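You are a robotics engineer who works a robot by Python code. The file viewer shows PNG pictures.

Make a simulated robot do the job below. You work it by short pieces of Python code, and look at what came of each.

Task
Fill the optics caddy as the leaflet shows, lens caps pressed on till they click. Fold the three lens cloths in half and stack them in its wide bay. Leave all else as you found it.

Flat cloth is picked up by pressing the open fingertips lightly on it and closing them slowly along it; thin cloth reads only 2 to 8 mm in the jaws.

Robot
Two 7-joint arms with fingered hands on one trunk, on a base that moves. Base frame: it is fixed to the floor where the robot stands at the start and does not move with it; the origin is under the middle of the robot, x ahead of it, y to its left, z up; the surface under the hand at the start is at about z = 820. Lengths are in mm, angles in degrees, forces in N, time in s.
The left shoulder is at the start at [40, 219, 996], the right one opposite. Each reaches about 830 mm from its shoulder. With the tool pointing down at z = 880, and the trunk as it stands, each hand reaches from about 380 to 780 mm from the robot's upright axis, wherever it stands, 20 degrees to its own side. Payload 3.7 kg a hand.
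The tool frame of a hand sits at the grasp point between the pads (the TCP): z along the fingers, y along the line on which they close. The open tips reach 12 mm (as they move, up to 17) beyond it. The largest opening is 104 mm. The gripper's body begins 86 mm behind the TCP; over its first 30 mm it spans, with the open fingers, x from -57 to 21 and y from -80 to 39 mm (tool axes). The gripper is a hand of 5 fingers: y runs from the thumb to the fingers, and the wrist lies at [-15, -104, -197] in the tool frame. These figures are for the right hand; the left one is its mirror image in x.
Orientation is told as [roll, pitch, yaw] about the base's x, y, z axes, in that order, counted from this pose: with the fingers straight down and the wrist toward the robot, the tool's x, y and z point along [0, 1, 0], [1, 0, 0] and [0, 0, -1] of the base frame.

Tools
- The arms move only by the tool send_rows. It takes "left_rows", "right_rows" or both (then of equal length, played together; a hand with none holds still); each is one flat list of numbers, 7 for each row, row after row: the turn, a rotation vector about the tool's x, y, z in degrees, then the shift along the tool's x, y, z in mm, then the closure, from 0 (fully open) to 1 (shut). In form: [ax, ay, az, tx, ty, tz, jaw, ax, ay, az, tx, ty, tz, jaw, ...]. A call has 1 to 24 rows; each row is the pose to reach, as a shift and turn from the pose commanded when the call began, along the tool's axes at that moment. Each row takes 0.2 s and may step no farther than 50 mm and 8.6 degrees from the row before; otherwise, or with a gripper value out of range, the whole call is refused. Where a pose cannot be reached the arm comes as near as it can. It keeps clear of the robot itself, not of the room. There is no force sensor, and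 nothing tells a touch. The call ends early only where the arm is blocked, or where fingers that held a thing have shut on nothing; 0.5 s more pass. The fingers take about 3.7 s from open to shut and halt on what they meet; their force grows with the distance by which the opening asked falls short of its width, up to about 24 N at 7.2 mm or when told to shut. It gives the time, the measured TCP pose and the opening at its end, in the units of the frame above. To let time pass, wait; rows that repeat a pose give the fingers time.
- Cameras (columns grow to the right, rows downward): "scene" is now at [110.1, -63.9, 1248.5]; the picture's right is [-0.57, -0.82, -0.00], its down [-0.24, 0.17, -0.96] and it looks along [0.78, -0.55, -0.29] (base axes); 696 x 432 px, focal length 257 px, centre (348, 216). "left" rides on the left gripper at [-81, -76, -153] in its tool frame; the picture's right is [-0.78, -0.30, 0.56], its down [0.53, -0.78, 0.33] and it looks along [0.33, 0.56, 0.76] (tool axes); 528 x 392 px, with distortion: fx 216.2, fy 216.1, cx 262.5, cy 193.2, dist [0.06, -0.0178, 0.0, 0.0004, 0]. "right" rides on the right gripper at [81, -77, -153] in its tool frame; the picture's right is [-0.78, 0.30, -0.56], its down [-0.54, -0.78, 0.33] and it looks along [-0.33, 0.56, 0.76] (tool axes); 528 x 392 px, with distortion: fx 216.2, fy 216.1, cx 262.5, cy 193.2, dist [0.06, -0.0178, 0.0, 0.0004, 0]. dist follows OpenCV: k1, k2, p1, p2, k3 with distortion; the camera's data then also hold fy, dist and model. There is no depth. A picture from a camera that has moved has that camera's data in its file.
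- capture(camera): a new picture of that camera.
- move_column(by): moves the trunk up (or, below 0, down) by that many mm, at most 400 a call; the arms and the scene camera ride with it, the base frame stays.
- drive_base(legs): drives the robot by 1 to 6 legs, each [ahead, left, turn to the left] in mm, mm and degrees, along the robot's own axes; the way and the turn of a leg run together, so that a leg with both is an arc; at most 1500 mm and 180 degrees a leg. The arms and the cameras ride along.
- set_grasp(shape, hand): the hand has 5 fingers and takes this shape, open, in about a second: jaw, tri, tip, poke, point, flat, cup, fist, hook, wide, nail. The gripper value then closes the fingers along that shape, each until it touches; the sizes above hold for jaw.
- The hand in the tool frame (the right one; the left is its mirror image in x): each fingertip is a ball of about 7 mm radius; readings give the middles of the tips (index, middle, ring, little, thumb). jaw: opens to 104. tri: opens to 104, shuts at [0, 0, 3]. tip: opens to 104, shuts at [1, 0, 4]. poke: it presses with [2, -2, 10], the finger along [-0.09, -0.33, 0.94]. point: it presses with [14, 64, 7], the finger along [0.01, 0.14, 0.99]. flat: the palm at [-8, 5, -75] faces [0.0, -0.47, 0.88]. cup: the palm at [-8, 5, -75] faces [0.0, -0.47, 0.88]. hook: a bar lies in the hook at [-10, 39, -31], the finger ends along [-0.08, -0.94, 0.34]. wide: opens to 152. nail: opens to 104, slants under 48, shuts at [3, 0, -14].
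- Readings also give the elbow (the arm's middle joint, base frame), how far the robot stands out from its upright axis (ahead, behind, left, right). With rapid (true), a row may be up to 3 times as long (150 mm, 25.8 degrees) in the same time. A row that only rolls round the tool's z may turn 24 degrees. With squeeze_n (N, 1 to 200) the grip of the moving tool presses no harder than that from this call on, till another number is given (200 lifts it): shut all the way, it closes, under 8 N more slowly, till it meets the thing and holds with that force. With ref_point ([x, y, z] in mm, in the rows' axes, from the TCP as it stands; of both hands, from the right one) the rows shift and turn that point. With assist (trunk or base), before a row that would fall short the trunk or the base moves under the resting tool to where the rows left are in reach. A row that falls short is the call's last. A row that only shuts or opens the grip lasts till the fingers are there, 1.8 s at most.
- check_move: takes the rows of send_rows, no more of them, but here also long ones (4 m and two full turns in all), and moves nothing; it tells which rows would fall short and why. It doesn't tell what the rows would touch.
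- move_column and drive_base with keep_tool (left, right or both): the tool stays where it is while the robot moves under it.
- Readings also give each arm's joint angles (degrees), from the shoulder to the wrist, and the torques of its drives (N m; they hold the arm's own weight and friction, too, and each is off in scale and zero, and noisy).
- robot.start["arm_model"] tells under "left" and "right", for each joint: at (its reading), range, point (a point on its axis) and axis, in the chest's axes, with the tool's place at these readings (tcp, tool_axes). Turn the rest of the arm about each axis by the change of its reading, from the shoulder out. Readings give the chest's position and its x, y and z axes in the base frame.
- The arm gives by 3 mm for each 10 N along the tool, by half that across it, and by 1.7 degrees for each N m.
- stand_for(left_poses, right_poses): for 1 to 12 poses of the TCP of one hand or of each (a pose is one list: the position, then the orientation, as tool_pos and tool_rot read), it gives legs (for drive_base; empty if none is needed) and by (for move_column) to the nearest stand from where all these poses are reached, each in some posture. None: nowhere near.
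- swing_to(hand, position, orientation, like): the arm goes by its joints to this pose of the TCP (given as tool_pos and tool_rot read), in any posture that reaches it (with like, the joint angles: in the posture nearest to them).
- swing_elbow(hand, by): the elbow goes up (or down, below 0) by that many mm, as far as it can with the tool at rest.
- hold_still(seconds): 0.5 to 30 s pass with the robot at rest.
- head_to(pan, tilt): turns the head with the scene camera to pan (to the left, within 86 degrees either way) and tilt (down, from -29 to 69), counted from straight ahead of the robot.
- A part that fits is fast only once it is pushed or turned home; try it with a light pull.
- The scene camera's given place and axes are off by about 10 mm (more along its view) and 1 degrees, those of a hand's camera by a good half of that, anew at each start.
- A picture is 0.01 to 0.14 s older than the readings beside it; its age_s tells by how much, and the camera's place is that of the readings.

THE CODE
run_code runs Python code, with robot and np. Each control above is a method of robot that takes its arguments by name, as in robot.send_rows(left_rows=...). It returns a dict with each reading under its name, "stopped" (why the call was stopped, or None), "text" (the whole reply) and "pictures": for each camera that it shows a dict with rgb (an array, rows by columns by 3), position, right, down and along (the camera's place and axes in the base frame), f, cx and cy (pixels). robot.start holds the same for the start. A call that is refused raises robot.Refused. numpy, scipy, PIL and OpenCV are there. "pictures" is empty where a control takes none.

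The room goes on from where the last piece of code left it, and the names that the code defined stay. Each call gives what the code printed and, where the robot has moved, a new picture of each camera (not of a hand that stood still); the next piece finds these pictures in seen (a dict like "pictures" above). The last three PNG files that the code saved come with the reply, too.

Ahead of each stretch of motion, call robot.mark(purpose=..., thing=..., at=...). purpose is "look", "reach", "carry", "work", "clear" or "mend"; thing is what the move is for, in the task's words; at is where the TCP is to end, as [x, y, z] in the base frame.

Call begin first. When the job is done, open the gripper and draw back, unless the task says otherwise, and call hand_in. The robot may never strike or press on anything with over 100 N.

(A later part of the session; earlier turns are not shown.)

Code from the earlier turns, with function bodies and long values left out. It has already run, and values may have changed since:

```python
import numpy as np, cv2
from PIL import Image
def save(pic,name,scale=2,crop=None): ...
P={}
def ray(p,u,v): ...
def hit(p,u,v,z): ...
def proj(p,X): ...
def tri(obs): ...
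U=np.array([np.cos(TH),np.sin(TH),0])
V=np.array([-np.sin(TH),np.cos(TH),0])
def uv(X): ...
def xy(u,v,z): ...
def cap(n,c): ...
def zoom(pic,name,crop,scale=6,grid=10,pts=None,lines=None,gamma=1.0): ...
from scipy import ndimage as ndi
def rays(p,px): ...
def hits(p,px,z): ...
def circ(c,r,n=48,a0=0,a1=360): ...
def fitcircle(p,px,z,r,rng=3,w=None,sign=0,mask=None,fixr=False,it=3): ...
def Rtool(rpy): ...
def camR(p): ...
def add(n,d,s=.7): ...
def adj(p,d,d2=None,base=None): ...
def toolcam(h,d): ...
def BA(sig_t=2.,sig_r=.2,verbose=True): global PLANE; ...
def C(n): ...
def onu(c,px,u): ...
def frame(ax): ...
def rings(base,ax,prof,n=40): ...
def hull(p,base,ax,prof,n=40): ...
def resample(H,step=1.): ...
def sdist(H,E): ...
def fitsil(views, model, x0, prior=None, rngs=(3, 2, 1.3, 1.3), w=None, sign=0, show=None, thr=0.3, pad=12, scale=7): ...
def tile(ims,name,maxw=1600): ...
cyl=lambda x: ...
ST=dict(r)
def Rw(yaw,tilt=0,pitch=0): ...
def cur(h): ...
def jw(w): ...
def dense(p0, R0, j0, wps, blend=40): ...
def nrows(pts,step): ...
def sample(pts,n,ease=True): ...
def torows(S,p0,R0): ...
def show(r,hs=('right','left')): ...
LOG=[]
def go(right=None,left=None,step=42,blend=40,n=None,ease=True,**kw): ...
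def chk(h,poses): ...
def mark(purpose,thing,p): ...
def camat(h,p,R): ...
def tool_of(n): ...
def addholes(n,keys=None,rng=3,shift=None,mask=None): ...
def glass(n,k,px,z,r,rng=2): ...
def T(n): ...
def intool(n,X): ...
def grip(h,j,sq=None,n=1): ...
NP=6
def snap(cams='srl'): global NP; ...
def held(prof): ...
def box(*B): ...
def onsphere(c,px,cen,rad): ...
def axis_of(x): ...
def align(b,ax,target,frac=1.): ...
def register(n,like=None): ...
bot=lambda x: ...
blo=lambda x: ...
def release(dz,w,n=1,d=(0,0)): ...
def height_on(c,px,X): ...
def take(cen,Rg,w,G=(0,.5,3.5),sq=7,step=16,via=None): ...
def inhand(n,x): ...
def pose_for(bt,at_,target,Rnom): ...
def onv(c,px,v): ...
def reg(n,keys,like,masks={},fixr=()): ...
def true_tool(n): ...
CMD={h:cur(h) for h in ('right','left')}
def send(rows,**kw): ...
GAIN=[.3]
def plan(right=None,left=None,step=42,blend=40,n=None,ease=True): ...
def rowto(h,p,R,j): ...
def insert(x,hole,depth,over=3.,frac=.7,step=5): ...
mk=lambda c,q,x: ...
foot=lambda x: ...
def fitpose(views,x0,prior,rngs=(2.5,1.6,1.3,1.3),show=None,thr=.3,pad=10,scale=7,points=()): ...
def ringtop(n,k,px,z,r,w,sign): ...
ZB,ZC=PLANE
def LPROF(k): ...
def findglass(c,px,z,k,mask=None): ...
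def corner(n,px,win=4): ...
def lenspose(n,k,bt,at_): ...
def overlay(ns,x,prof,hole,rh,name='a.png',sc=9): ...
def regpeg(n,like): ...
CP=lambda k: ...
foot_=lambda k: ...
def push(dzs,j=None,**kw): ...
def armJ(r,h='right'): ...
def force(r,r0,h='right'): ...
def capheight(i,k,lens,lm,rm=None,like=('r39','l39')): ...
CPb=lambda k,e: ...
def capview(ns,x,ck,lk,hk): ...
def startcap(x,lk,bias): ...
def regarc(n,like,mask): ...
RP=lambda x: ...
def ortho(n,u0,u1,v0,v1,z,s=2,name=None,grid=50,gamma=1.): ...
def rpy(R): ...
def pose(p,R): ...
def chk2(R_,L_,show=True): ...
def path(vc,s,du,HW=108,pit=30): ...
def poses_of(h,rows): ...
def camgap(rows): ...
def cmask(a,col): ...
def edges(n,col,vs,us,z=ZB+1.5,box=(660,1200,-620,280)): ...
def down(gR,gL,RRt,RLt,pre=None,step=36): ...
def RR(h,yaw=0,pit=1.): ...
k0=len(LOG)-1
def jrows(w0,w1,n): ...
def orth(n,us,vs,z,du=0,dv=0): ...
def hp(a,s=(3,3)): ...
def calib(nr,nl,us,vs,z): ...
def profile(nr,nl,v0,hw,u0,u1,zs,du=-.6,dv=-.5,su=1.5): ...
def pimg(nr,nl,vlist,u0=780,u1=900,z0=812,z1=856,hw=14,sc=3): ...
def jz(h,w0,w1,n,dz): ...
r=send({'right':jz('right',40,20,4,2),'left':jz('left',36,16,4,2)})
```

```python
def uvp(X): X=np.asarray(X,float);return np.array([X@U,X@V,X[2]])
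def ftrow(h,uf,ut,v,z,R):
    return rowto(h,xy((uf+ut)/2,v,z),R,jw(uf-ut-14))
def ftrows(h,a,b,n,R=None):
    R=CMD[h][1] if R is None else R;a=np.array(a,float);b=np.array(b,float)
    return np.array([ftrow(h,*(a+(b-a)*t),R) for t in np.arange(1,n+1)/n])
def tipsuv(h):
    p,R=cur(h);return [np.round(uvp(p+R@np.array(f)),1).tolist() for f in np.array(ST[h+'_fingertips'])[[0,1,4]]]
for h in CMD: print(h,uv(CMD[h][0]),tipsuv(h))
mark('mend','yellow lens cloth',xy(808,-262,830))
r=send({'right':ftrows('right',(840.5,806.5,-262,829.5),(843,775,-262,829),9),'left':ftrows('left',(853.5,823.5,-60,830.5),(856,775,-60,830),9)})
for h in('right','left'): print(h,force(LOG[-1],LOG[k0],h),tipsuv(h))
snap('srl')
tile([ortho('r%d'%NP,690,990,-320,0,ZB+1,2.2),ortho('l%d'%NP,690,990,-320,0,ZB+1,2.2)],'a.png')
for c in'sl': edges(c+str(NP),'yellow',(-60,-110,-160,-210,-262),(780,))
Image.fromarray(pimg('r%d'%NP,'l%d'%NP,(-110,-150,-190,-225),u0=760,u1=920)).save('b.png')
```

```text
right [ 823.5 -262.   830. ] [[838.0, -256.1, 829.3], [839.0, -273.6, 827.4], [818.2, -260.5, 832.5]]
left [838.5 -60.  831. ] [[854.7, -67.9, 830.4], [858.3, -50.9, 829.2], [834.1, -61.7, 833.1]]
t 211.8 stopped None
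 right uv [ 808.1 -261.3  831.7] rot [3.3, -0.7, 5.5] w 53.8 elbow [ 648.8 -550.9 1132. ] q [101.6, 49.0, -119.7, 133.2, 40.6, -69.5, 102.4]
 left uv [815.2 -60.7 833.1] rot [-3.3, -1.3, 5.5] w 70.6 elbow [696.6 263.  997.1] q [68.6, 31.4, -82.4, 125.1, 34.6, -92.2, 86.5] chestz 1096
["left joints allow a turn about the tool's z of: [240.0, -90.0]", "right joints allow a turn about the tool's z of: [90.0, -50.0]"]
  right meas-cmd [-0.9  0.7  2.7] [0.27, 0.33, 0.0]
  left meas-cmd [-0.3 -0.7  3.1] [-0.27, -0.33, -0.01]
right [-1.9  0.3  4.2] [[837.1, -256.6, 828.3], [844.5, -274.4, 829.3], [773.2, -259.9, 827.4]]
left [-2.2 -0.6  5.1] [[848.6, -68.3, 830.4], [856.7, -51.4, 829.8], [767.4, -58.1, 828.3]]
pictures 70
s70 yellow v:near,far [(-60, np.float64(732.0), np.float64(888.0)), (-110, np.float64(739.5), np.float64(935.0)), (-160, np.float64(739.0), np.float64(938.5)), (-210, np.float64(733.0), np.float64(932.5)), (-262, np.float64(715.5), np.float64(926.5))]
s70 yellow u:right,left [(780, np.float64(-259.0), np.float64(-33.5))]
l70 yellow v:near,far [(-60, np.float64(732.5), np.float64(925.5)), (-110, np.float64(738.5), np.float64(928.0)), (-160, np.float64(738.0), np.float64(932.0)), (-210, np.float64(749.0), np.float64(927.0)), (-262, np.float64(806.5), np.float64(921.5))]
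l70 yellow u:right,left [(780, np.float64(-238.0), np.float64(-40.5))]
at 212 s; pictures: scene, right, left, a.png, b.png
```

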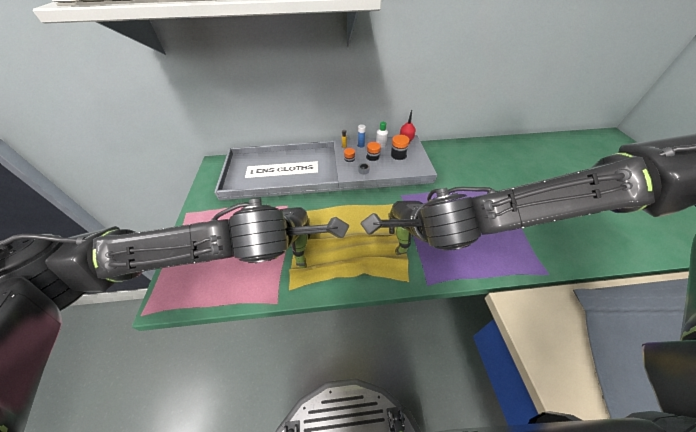

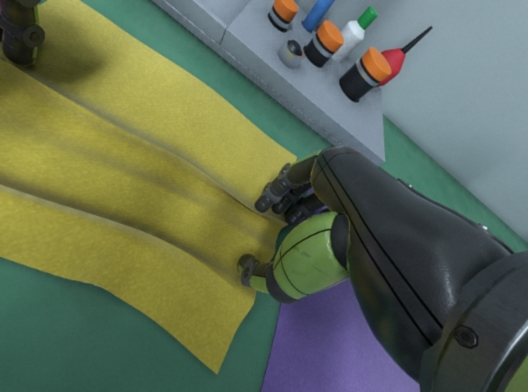

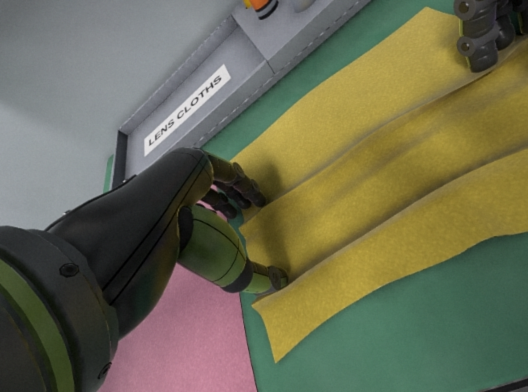

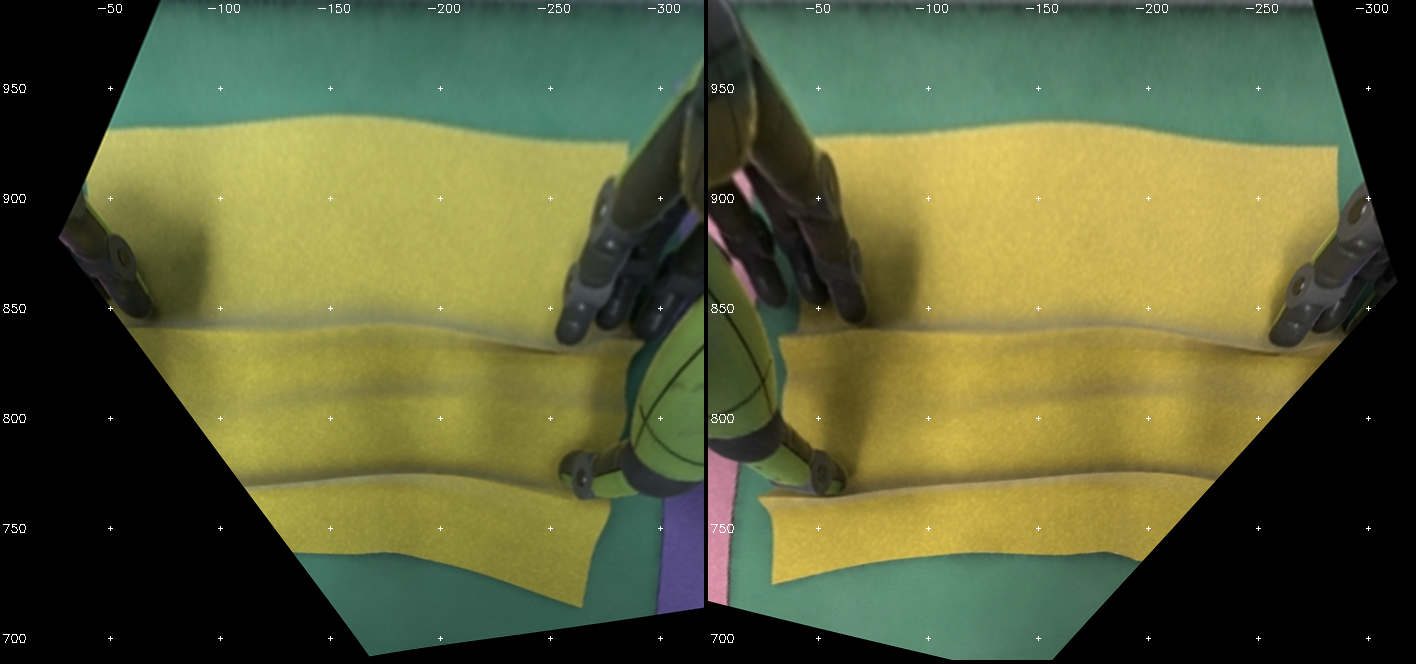

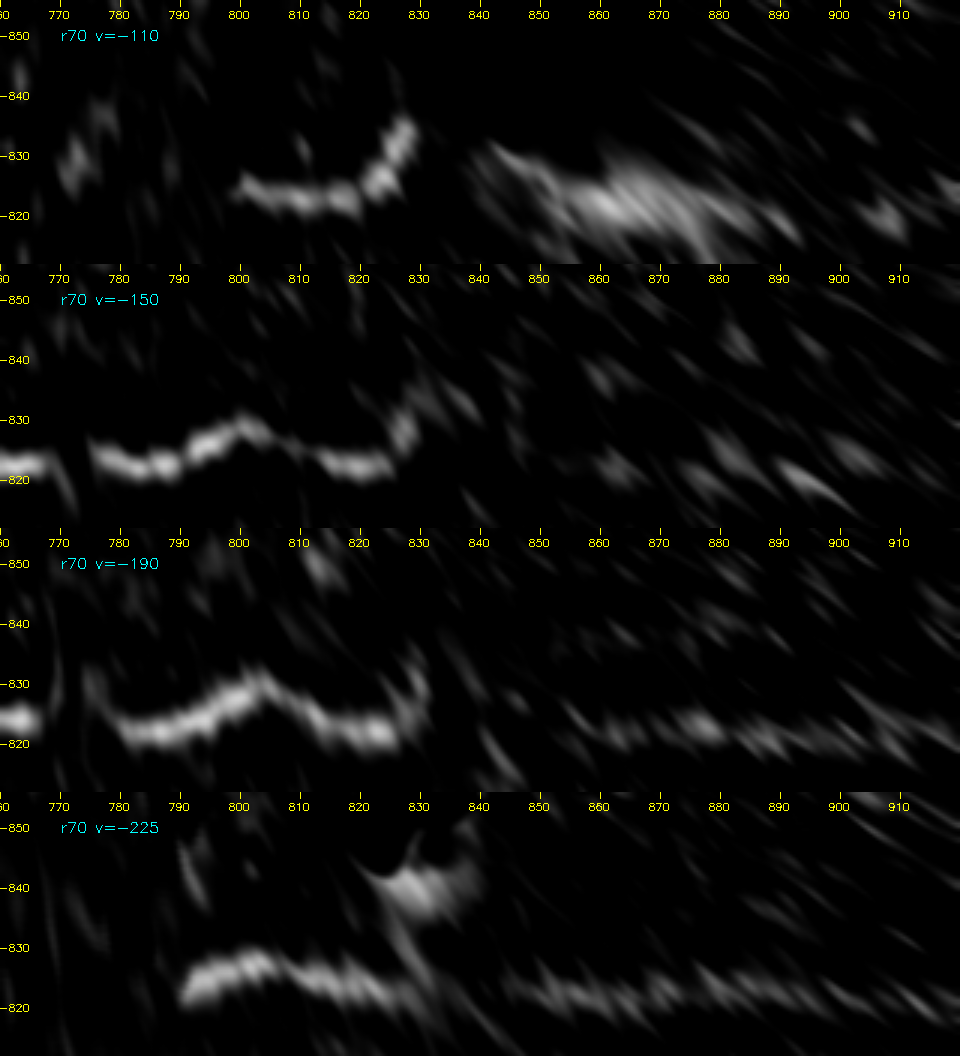

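```python
snap('rl')
for c in'rl': edges(c+str(NP),'yellow',(-60,-110,-160,-210,-262),())
mark('mend','yellow lens cloth',xy(823,-262,830))
def hop(h,a,b,v,z):
    R=RR(h,-2,1.5);a=np.array(a,float);b=np.array(b,float);out=[]
    for t,dz in((0,9),(.15,14),(.35,15),(.55,15),(.75,15),(.95,14),(1,9),(1,4),(1,0)):
        q=a+(b-a)*t;out.append(ftrow(h,q[0],q[1],v,z+dz,R))
    return np.array(out)
r=send({'right':hop('right',(843,775),(843,804),-262,829.5),'left':hop('left',(856,775),(848,809),-60,830.5)})
for h in('right','left'): print(h,force(LOG[-1],LOG[k0],h),tipsuv(h))
snap('srl')
tile([ortho('r%d'%NP,690,990,-320,0,ZB+1,2.2),ortho('l%d'%NP,690,990,-320,0,ZB+1,2.2)],'a.png')
for c in'sl': edges(c+str(NP),'yellow',(-60,-110,-160,-210,-262),(780,))
tile([zoom(P['r%d'%NP],None,(180,150,330,300),4.5,gamma=.8),zoom(P['l%d'%NP],None,(198,150,348,300),4.5,gamma=.7)],'b.png')
```

```text
pictures 71
r71 yellow v:near,far [(-60, np.float64(842.0), np.float64(922.5)), (-110, np.float64(775.5), np.float64(925.5)), (-160, np.float64(739.0), np.float64(929.5)), (-210, np.float64(733.0), np.float64(925.0)), (-262, np.float64(716.0), np.float64(919.5))]
r71 yellow u:right,left []
l71 yellow v:near,far [(-60, np.float64(733.0), np.float64(922.0)), (-110, np.float64(739.0), np.float64(925.0)), (-160, np.float64(738.0), np.float64(929.5)), (-210, np.float64(752.0), np.float64(924.5)), (-262, np.float64(809.5), np.float64(920.5))]
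l71 yellow u:right,left []
t 215.1 stopped None
 right uv [ 823.7 -262.1  831.1] rot [2.7, -1.8, 6.4] w 24.1 elbow [ 651.  -549.2 1130. ] q [101.0, 48.5, -119.0, 130.6, 40.1, -68.2, 100.1]
 left uv [827.8 -60.6 833.1] rot [-2.9, -1.5, 6.4] w 24.4 elbow [ 699.2  260.8 1000. ] q [69.5, 30.8, -82.7, 122.7, 34.9, -91.5, 86.1] chestz 1096
["left joints allow a turn about the tool's z of: [240.0, -90.0]", "right joints allow a turn about the tool's z of: [90.0, -50.0]"]
  right meas-cmd [ 0.2 -0.1  1.6] [-0.26, -0.33, -0.11]
  left meas-cmd [-0.7 -0.6  2.6] [0.1, 0.01, -0.1]
right [ 0.9 -0.9  2.9] [[840.5, -256.1, 829.1], [843.1, -273.5, 828.6], [809.6, -260.5, 828.5]]
left [-1.4 -1.1  4.1] [[845.1, -68.0, 829.7], [848.5, -50.2, 829.1], [810.0, -60.0, 830.9]]
pictures 72
s72 yellow v:near,far [(-60, np.float64(732.5), np.float64(849.5)), (-110, np.float64(739.5), np.float64(926.0)), (-160, np.float64(738.0), np.float64(930.5)), (-210, np.float64(732.5), np.float64(926.5)), (-262, np.float64(716.5), np.float64(922.5))]
s72 yellow u:right,left [(780, np.float64(-276.0), np.float64(-31.0))]
l72 yellow v:near,far [(-60, np.float64(735.0), np.float64(921.0)), (-110, np.float64(739.0), np.float64(924.5)), (-160, np.float64(738.5), np.float64(929.5)), (-210, np.float64(767.0), np.float64(924.5)), (-262, np.float64(826.5), np.float64(921.0))]
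l72 yellow u:right,left [(780, np.float64(-221.0), np.float64(-28.5))]
at 215 s; pictures: scene, right, left, a.png, b.png
```

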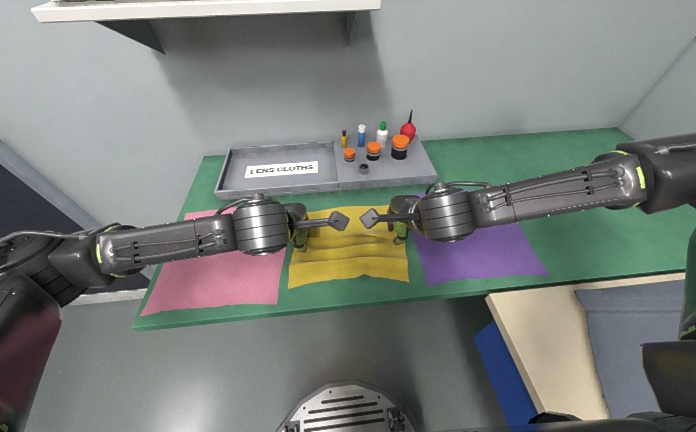

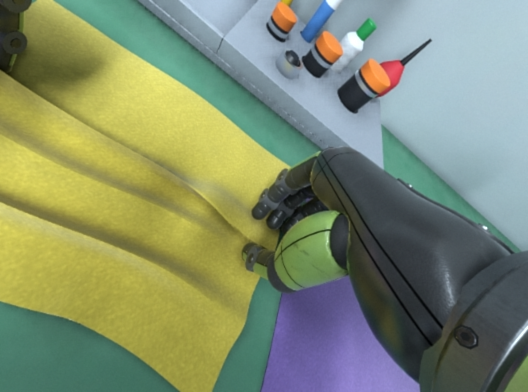

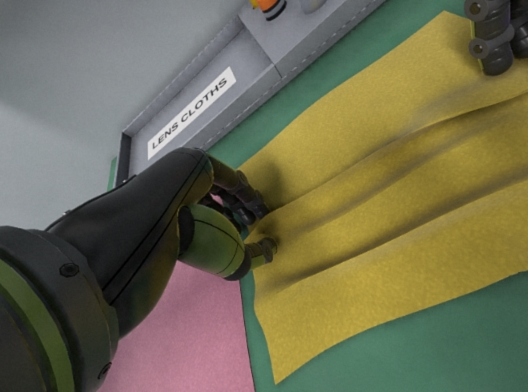

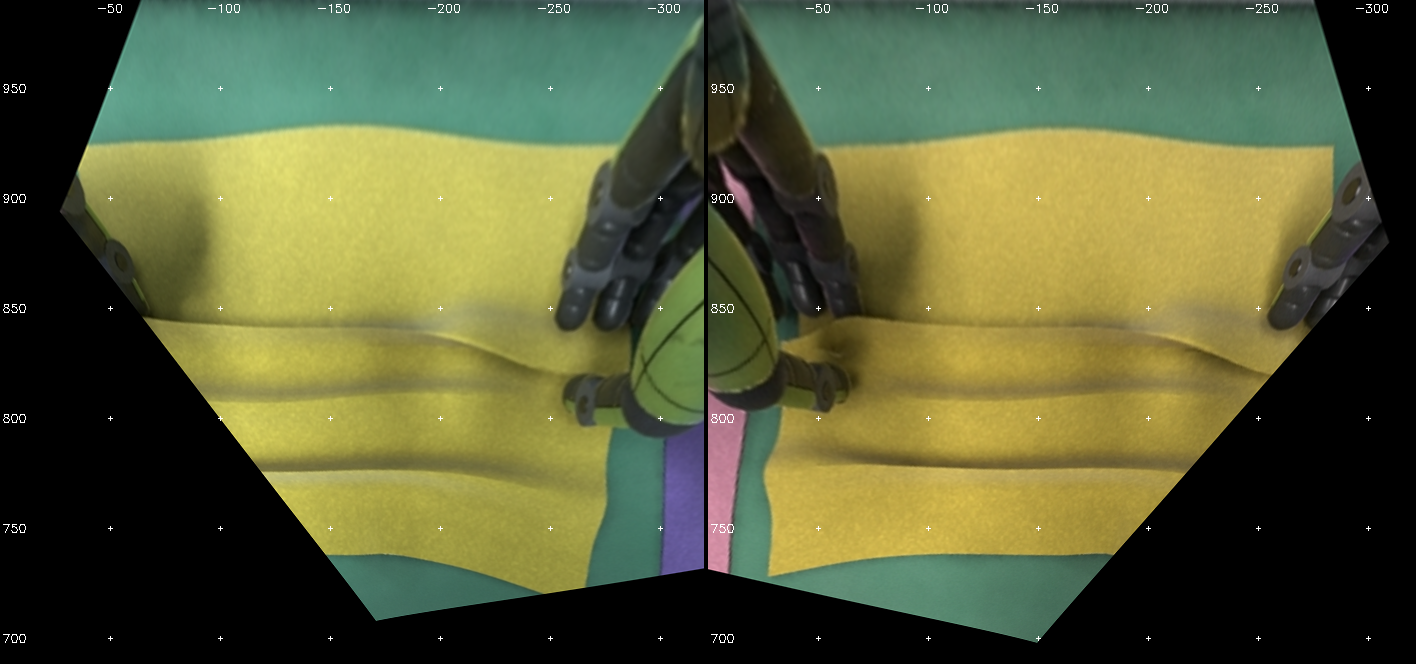

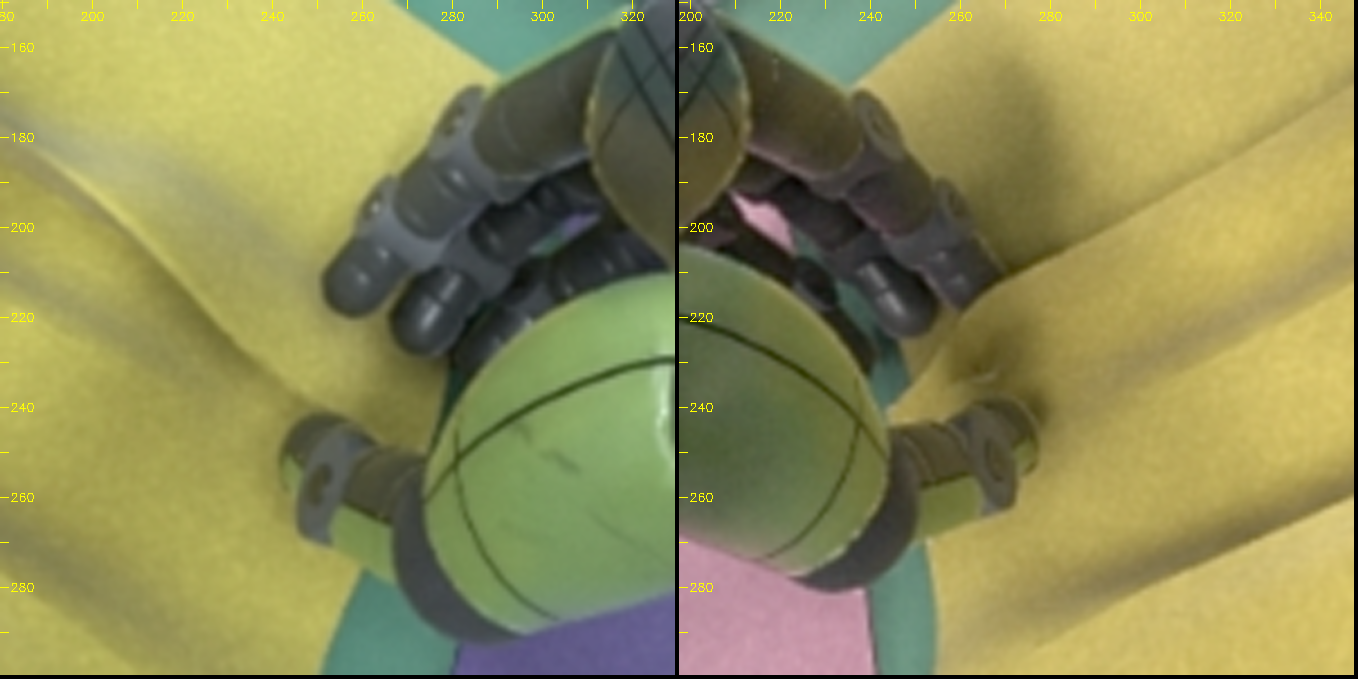

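```python
mark('work','yellow lens cloth',xy(835,-262,830))
def pinch(h,uf,w0,v,z,R,step=5.):
    n=int(np.ceil(w0/step));ws=np.linspace(w0,0,n+1)[1:]
    rows=[ftrow(h,uf,uf-14-w,v,z,R) for w in ws];rows[-1][6]=1.;return np.array(rows+[rows[-1]])
r=send({'right':pinch('right',842,25,-262,829.5,RR('right',-2,1.5)),'left':pinch('left',848,25,-60,830.5,RR('left',-2,1.5))})
for h in('right','left'): print(h,force(LOG[-1],LOG[k0],h),tipsuv(h),r[h+'_fingertips'])
snap('srl')
tile([ortho('r%d'%NP,690,990,-320,0,ZB+1,2.2),ortho('l%d'%NP,690,990,-320,0,ZB+1,2.2)],'a.png')
tile([zoom(P['r%d'%NP],None,(180,150,330,300),4.5,gamma=.8),zoom(P['l%d'%NP],None,(198,150,348,300),4.5,gamma=.7)],'b.png')
```

```text
t 217.0 stopped None
 right uv [ 835.1 -262.1  830.2] rot [2.7, -1.7, 6.4] w 9.6 elbow [ 653.4 -546.4 1129.2] q [100.8, 47.9, -118.6, 128.1, 41.0, -66.8, 98.6]
 left uv [839.8 -60.6 832.3] rot [-2.8, -1.4, 6.3] w 10.2 elbow [ 699.7  259.4 1000.8] q [69.7, 30.7, -82.3, 120.3, 35.4, -89.9, 84.5] chestz 1096
["left joints allow a turn about the tool's z of: [240.0, -90.0]", "right joints allow a turn about the tool's z of: [90.0, -50.0]"]
  right meas-cmd [ 0.1 -0.1  0.7] [-0.28, -0.23, -0.11]
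  left meas-cmd [-1.2 -0.6  1.8] [0.19, 0.12, -0.19]
right [ 0.8 -0.8  1.3] [[845.3, -256.0, 827.1], [843.6, -274.3, 827.7], [833.8, -261.6, 830.7]] [[6.3, 9.8, 3.7], [-12.0, 8.8, 2.2], [-27.0, 8.3, 0.4], [-41.7, 9.8, -12.1], [0.5, -1.3, -0.5]]
left [-3.9 -0.6  4. ] [[849.6, -67.1, 829.0], [850.3, -49.9, 829.6], [831.4, -61.6, 831.7]] [[-5.9, 10.0, 3.8], [11.2, 10.0, 2.4], [26.5, 6.5, -0.8], [43.2, 8.7, -12.1], [-1.3, -8.3, 0.5]]
pictures 73
at 217 s; pictures: scene, right, left, a.png, b.png
```

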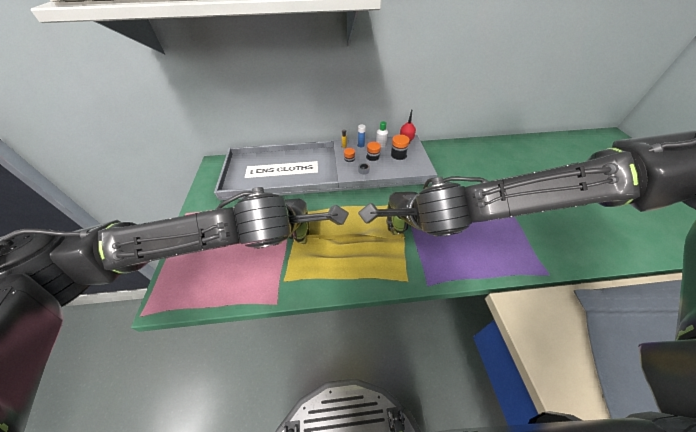

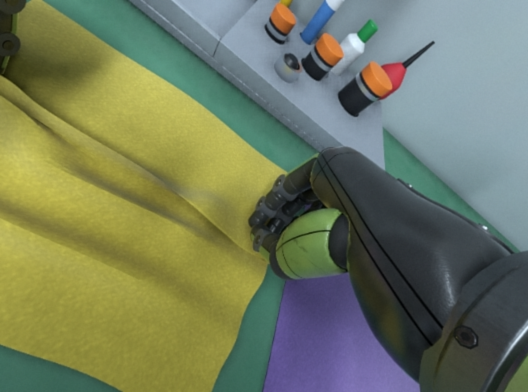

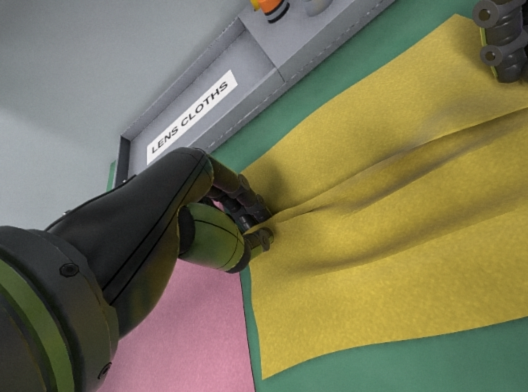

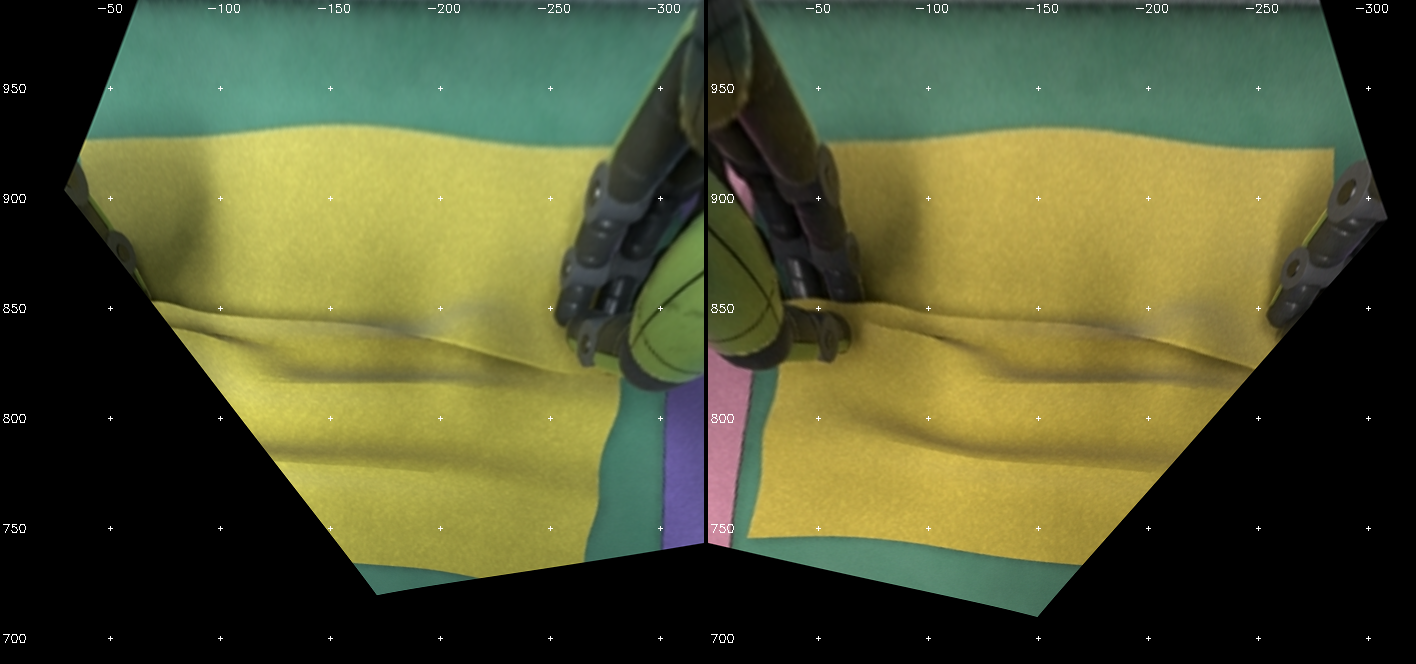

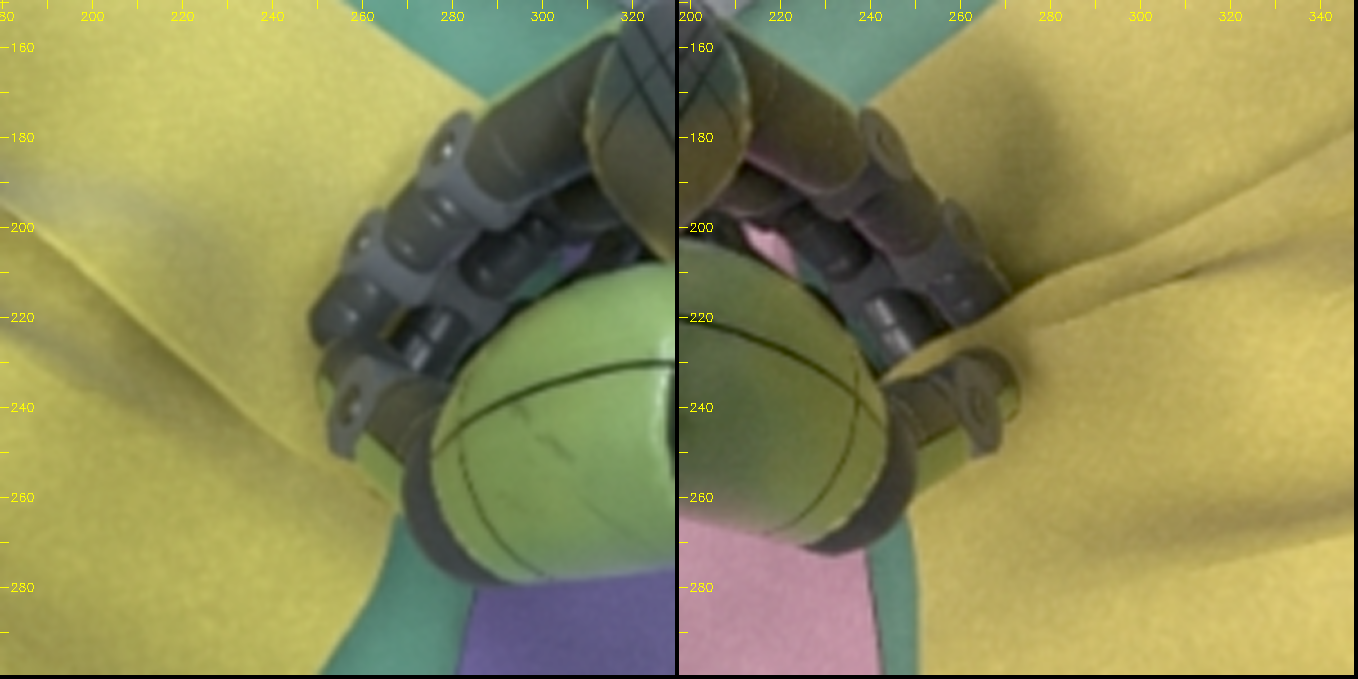

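```python
mark('mend','yellow lens cloth',xy(838,-60,880))
GAIN[0]=.3
n=8
rr=np.array([rowto('right',xy(835-12*t,-262,829.5+d),RR('right',-2,1.5),jw(w)) for t,d,w in zip(np.linspace(0,1,n),(10,20,28,33,36,38,38,38),(12,18,24,30,36,42,48,54))])
ll=np.array([rowto('left',xy(840-3*t,-60,830.5+d),RR('left',-2,1.5),1.) for t,d in zip(np.linspace(0,1,n),(2,6,13,22,32,42,50,55))])
r=send({'right':rr,'left':ll})
print(r['left_fingertips'])
snap('srl');save(P['r%d'%NP],'a.png',2);save(P['l%d'%NP],'b.png',2);zoom(P['s%d'%NP],'c.png',(250,170,450,320),6)
```

```text
t 219.2 stopped None
 right uv [ 822.9 -262.2  868.2] rot [2.8, -1.6, 6.5] w 52.5 elbow [ 642.3 -552.9 1151.8] q [106.8, 49.7, -117.1, 132.4, 47.6, -69.3, 97.0]
 left uv [837.1 -60.1 885.5] rot [-2.7, -1.5, 6.4] w 9.6 elbow [ 709.8  256.9 1027.9] q [75.1, 30.1, -77.7, 122.6, 42.9, -95.3, 83.8] chestz 1097
["left joints allow a turn about the tool's z of: [240.0, -90.0]", "right joints allow a turn about the tool's z of: [90.0, -50.0]"]
  right meas-cmd [-0.1 -0.2  0.7] [-0.19, -0.12, -0.01]
  left meas-cmd [ 0.1 -0.1  0. ] [0.3, 0.03, -0.09]
[[-6.2, 8.9, 3.3], [11.2, 10.0, 2.4], [26.5, 6.5, -0.8], [42.6, 8.2, -13.1], [-1.0, -6.4, 1.0]]
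pictures 74
at 219 s; pictures: scene, right, left, a.png, b.png, c.png
```

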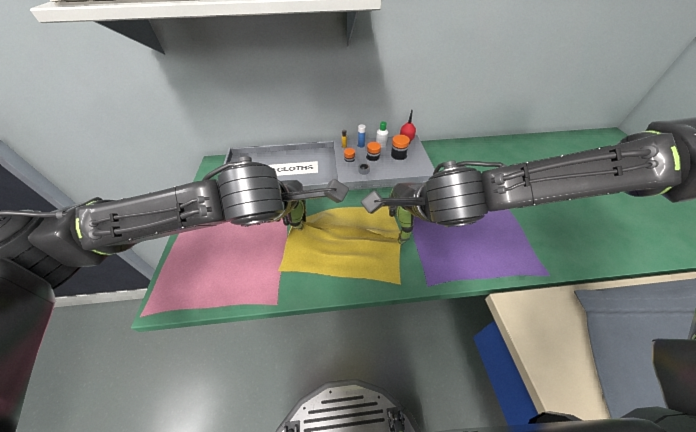

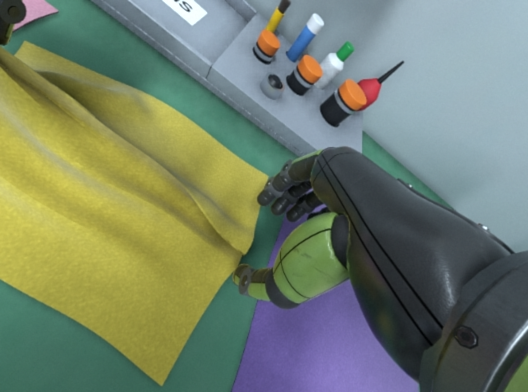

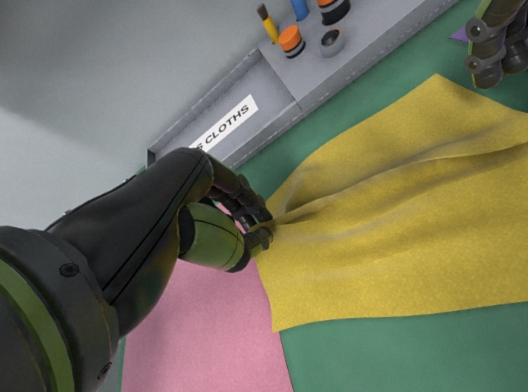

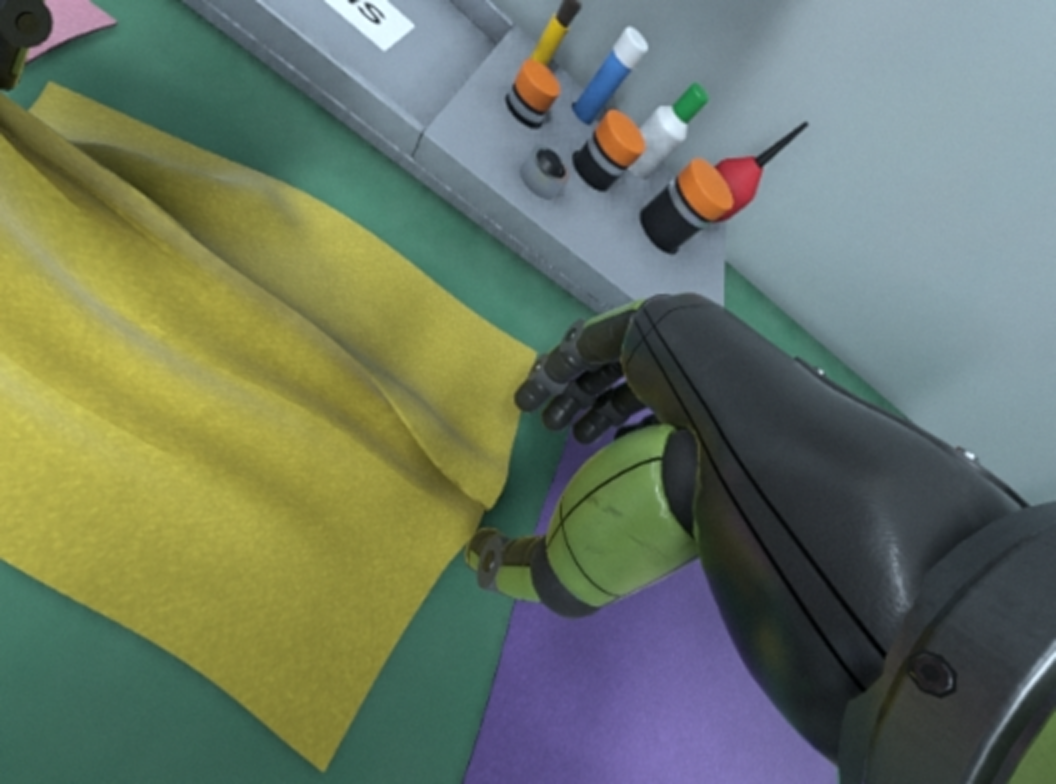

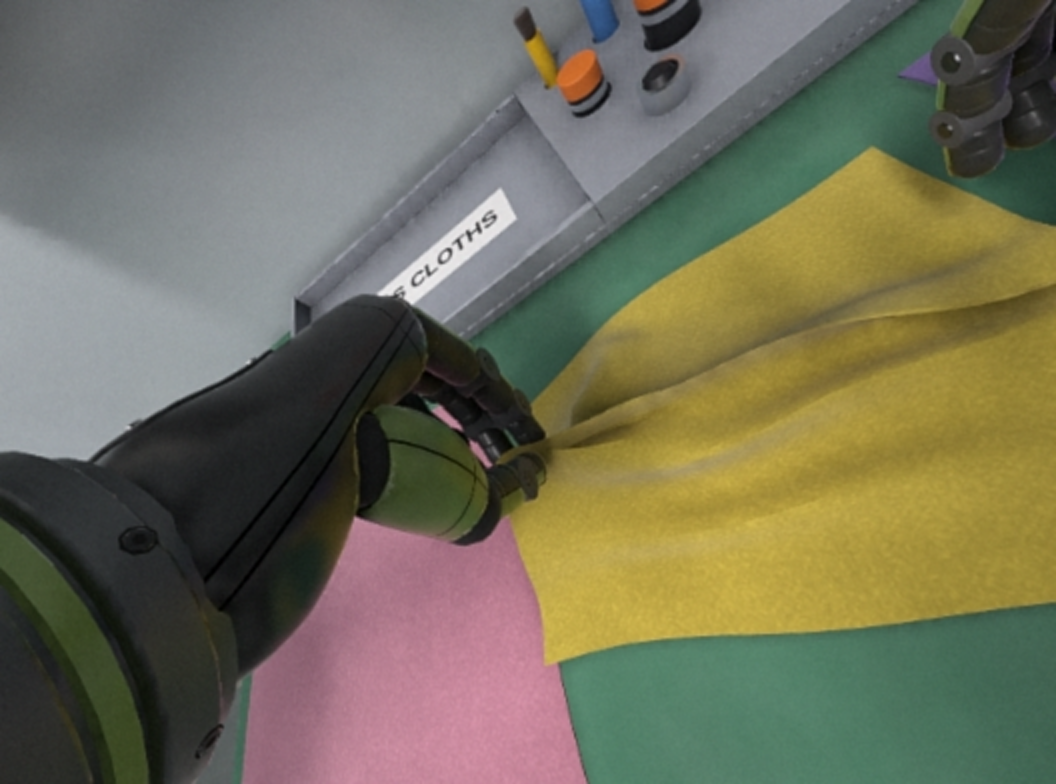

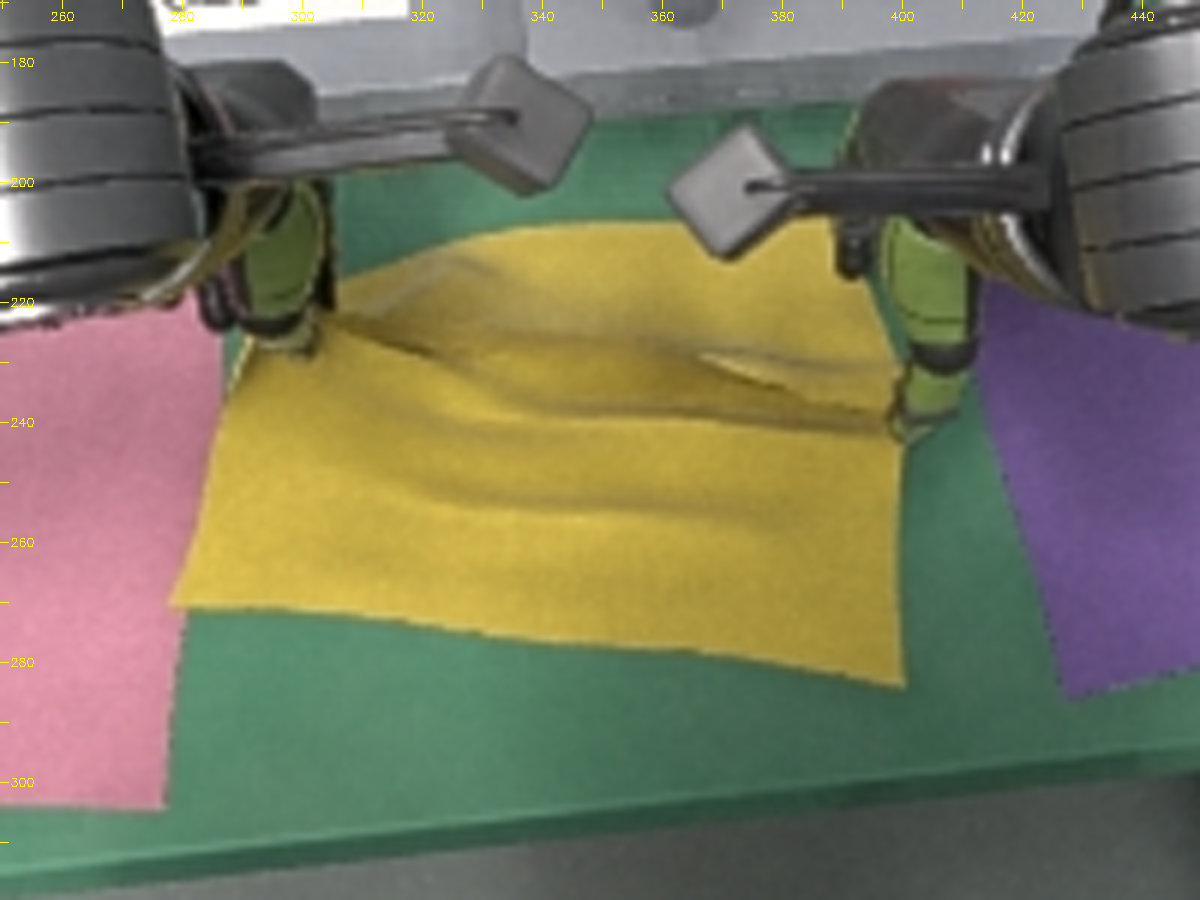

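```python
def tr(*obs):
    X=tri([(T(n),u,v) for n,u,v in obs]);return X
for nm,n,u,v in(('NL','l74',273,332),('FL','r74',24.5,41),('FR','r74',268,175),('NR','r74',162,385),('FR','l74',436,73.5),('crestR','r74',246,255)):
    print(nm,uv(hit(T(n),u,v,ZB+2)))
print('NL s',uv(hit(T('s74'),277.5,270,ZB+2)),'NR s',uv(hit(T('s74'),400,284,ZB+2)))
print(tipsuv('left'))
tile([ortho('r74',690,990,-320,0,ZB+2,2.2),ortho('l74',690,990,-320,0,ZB+2,2.2)],'a.png')
Image.fromarray(pimg('r74','l74',(-120,-150,-190,-220),u0=740,u1=920,z1=870,hw=9)).save('b.png')
tile([zoom(P['r74'],None,(170,165,280,275),6,gamma=.8),zoom(P['l74'],None,(230,170,340,280),6,gamma=.7)],'c.png')
```

```text
NL [770.4  -6.5 821.7]
FL [900.8 -28.  821.7]
FR [ 923.6 -271.7  821.7]
NR [ 713.8 -246.3  821.7]
FR [ 920.4 -272.7  821.7]
crestR [ 817.4 -276.2  821.7]
NL s [772.8  -5.7 821.7] NR s [ 712.5 -247.8  821.7]
[[845.8, -66.8, 882.7], [847.6, -49.4, 882.8], [830.7, -60.9, 884.4]]
at 219 s; pictures: a.png, b.png, c.png
```

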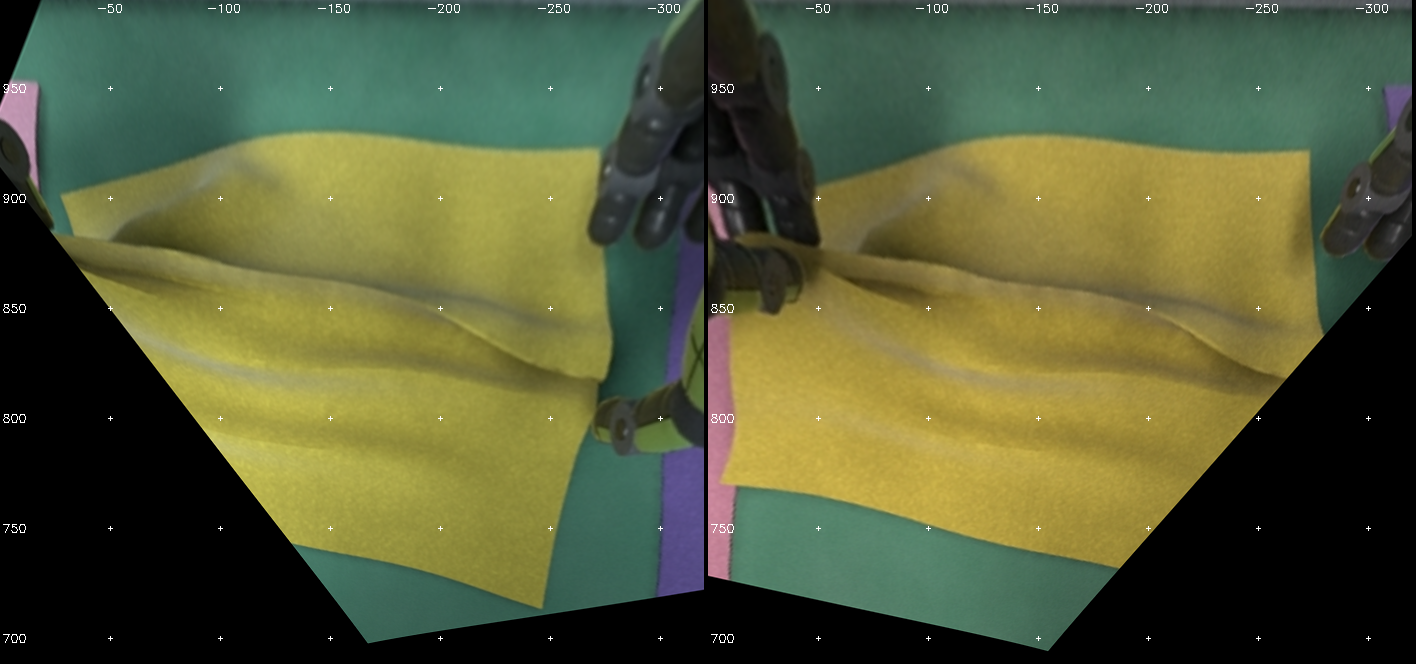

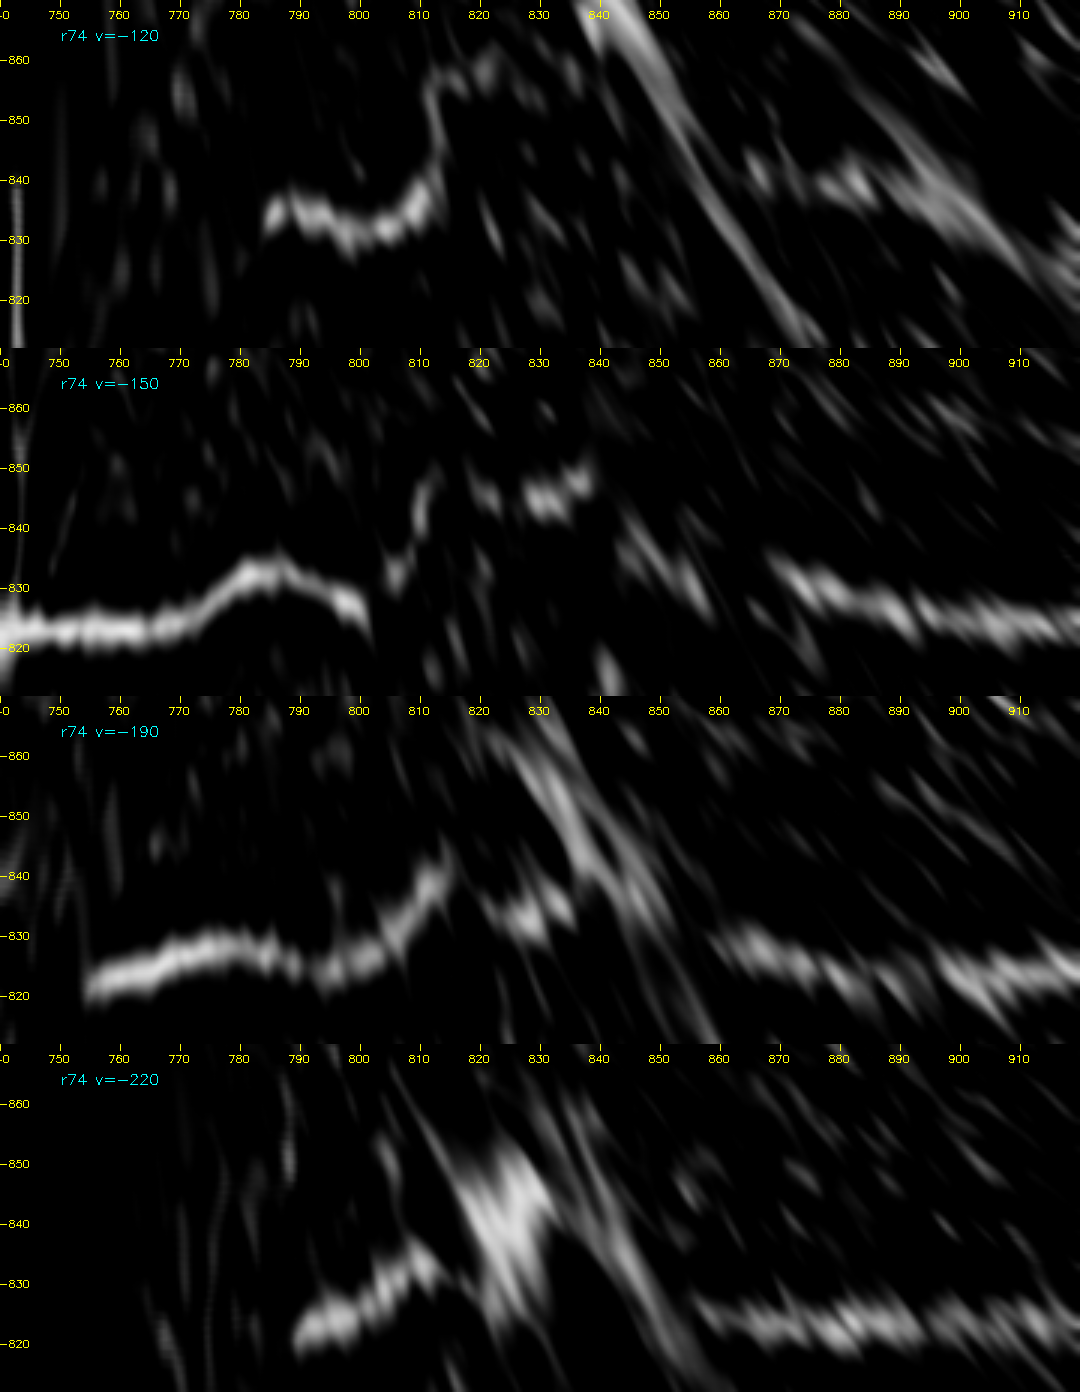

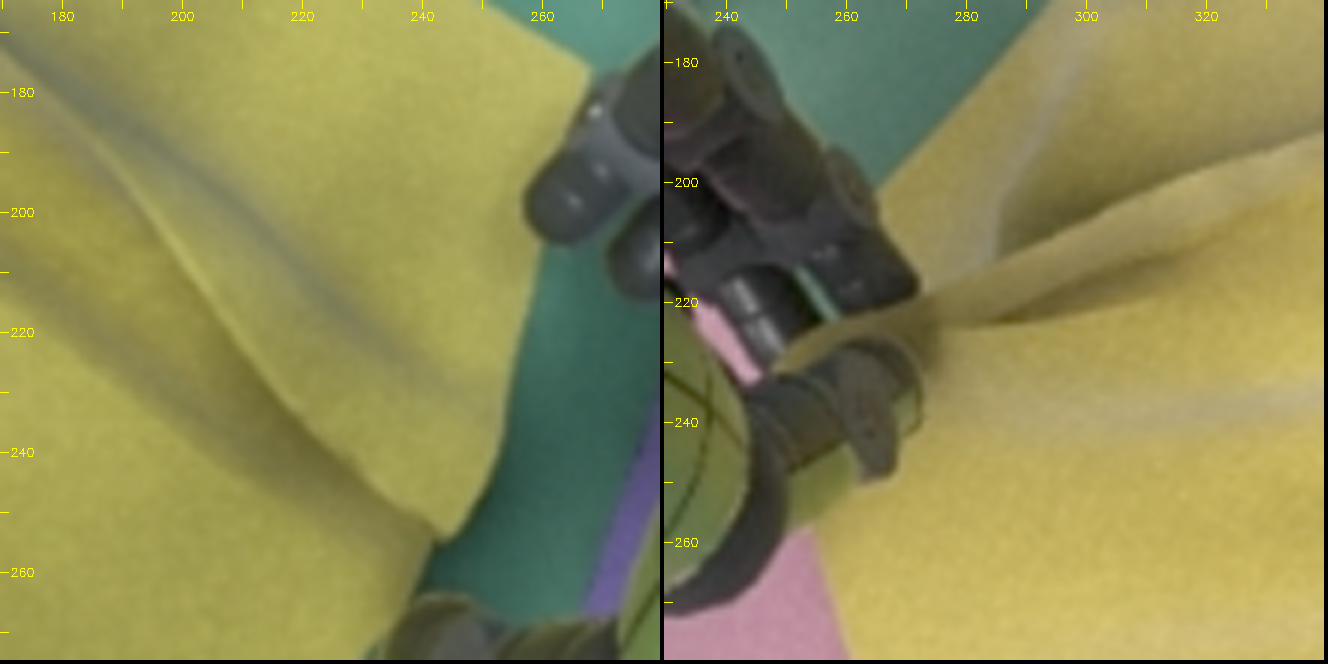

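```python
mark('mend','yellow lens cloth',xy(842,-58,932))
r=go(left=[(xy(842,-58,932),None,1.)],n=5)
snap('srl');save(P['r%d'%NP],'a.png',2);zoom(P['s%d'%NP],'c.png',(250,170,450,320),6)
tile([ortho('r%d'%NP,690,990,-320,0,ZB+2,2.2),ortho('l%d'%NP,690,990,-320,0,ZB+2,2.2)],'b.png')
```

```text
t 220.6 stopped None
 left uv [842.  -58.  931.4] rot [-2.7, -1.4, 6.4] w 9.6 elbow [ 715.5  254.9 1055. ] q [80.4, 29.7, -73.7, 121.7, 49.9, -98.2, 81.9] chestz 1096
["left joints allow a turn about the tool's z of: [230.0, -100.0]"]
  left meas-cmd [-0.   0.  -0.6] [0.2, 0.12, -0.06]
pictures 75
at 221 s; pictures: scene, left, a.png, c.png, b.png
```

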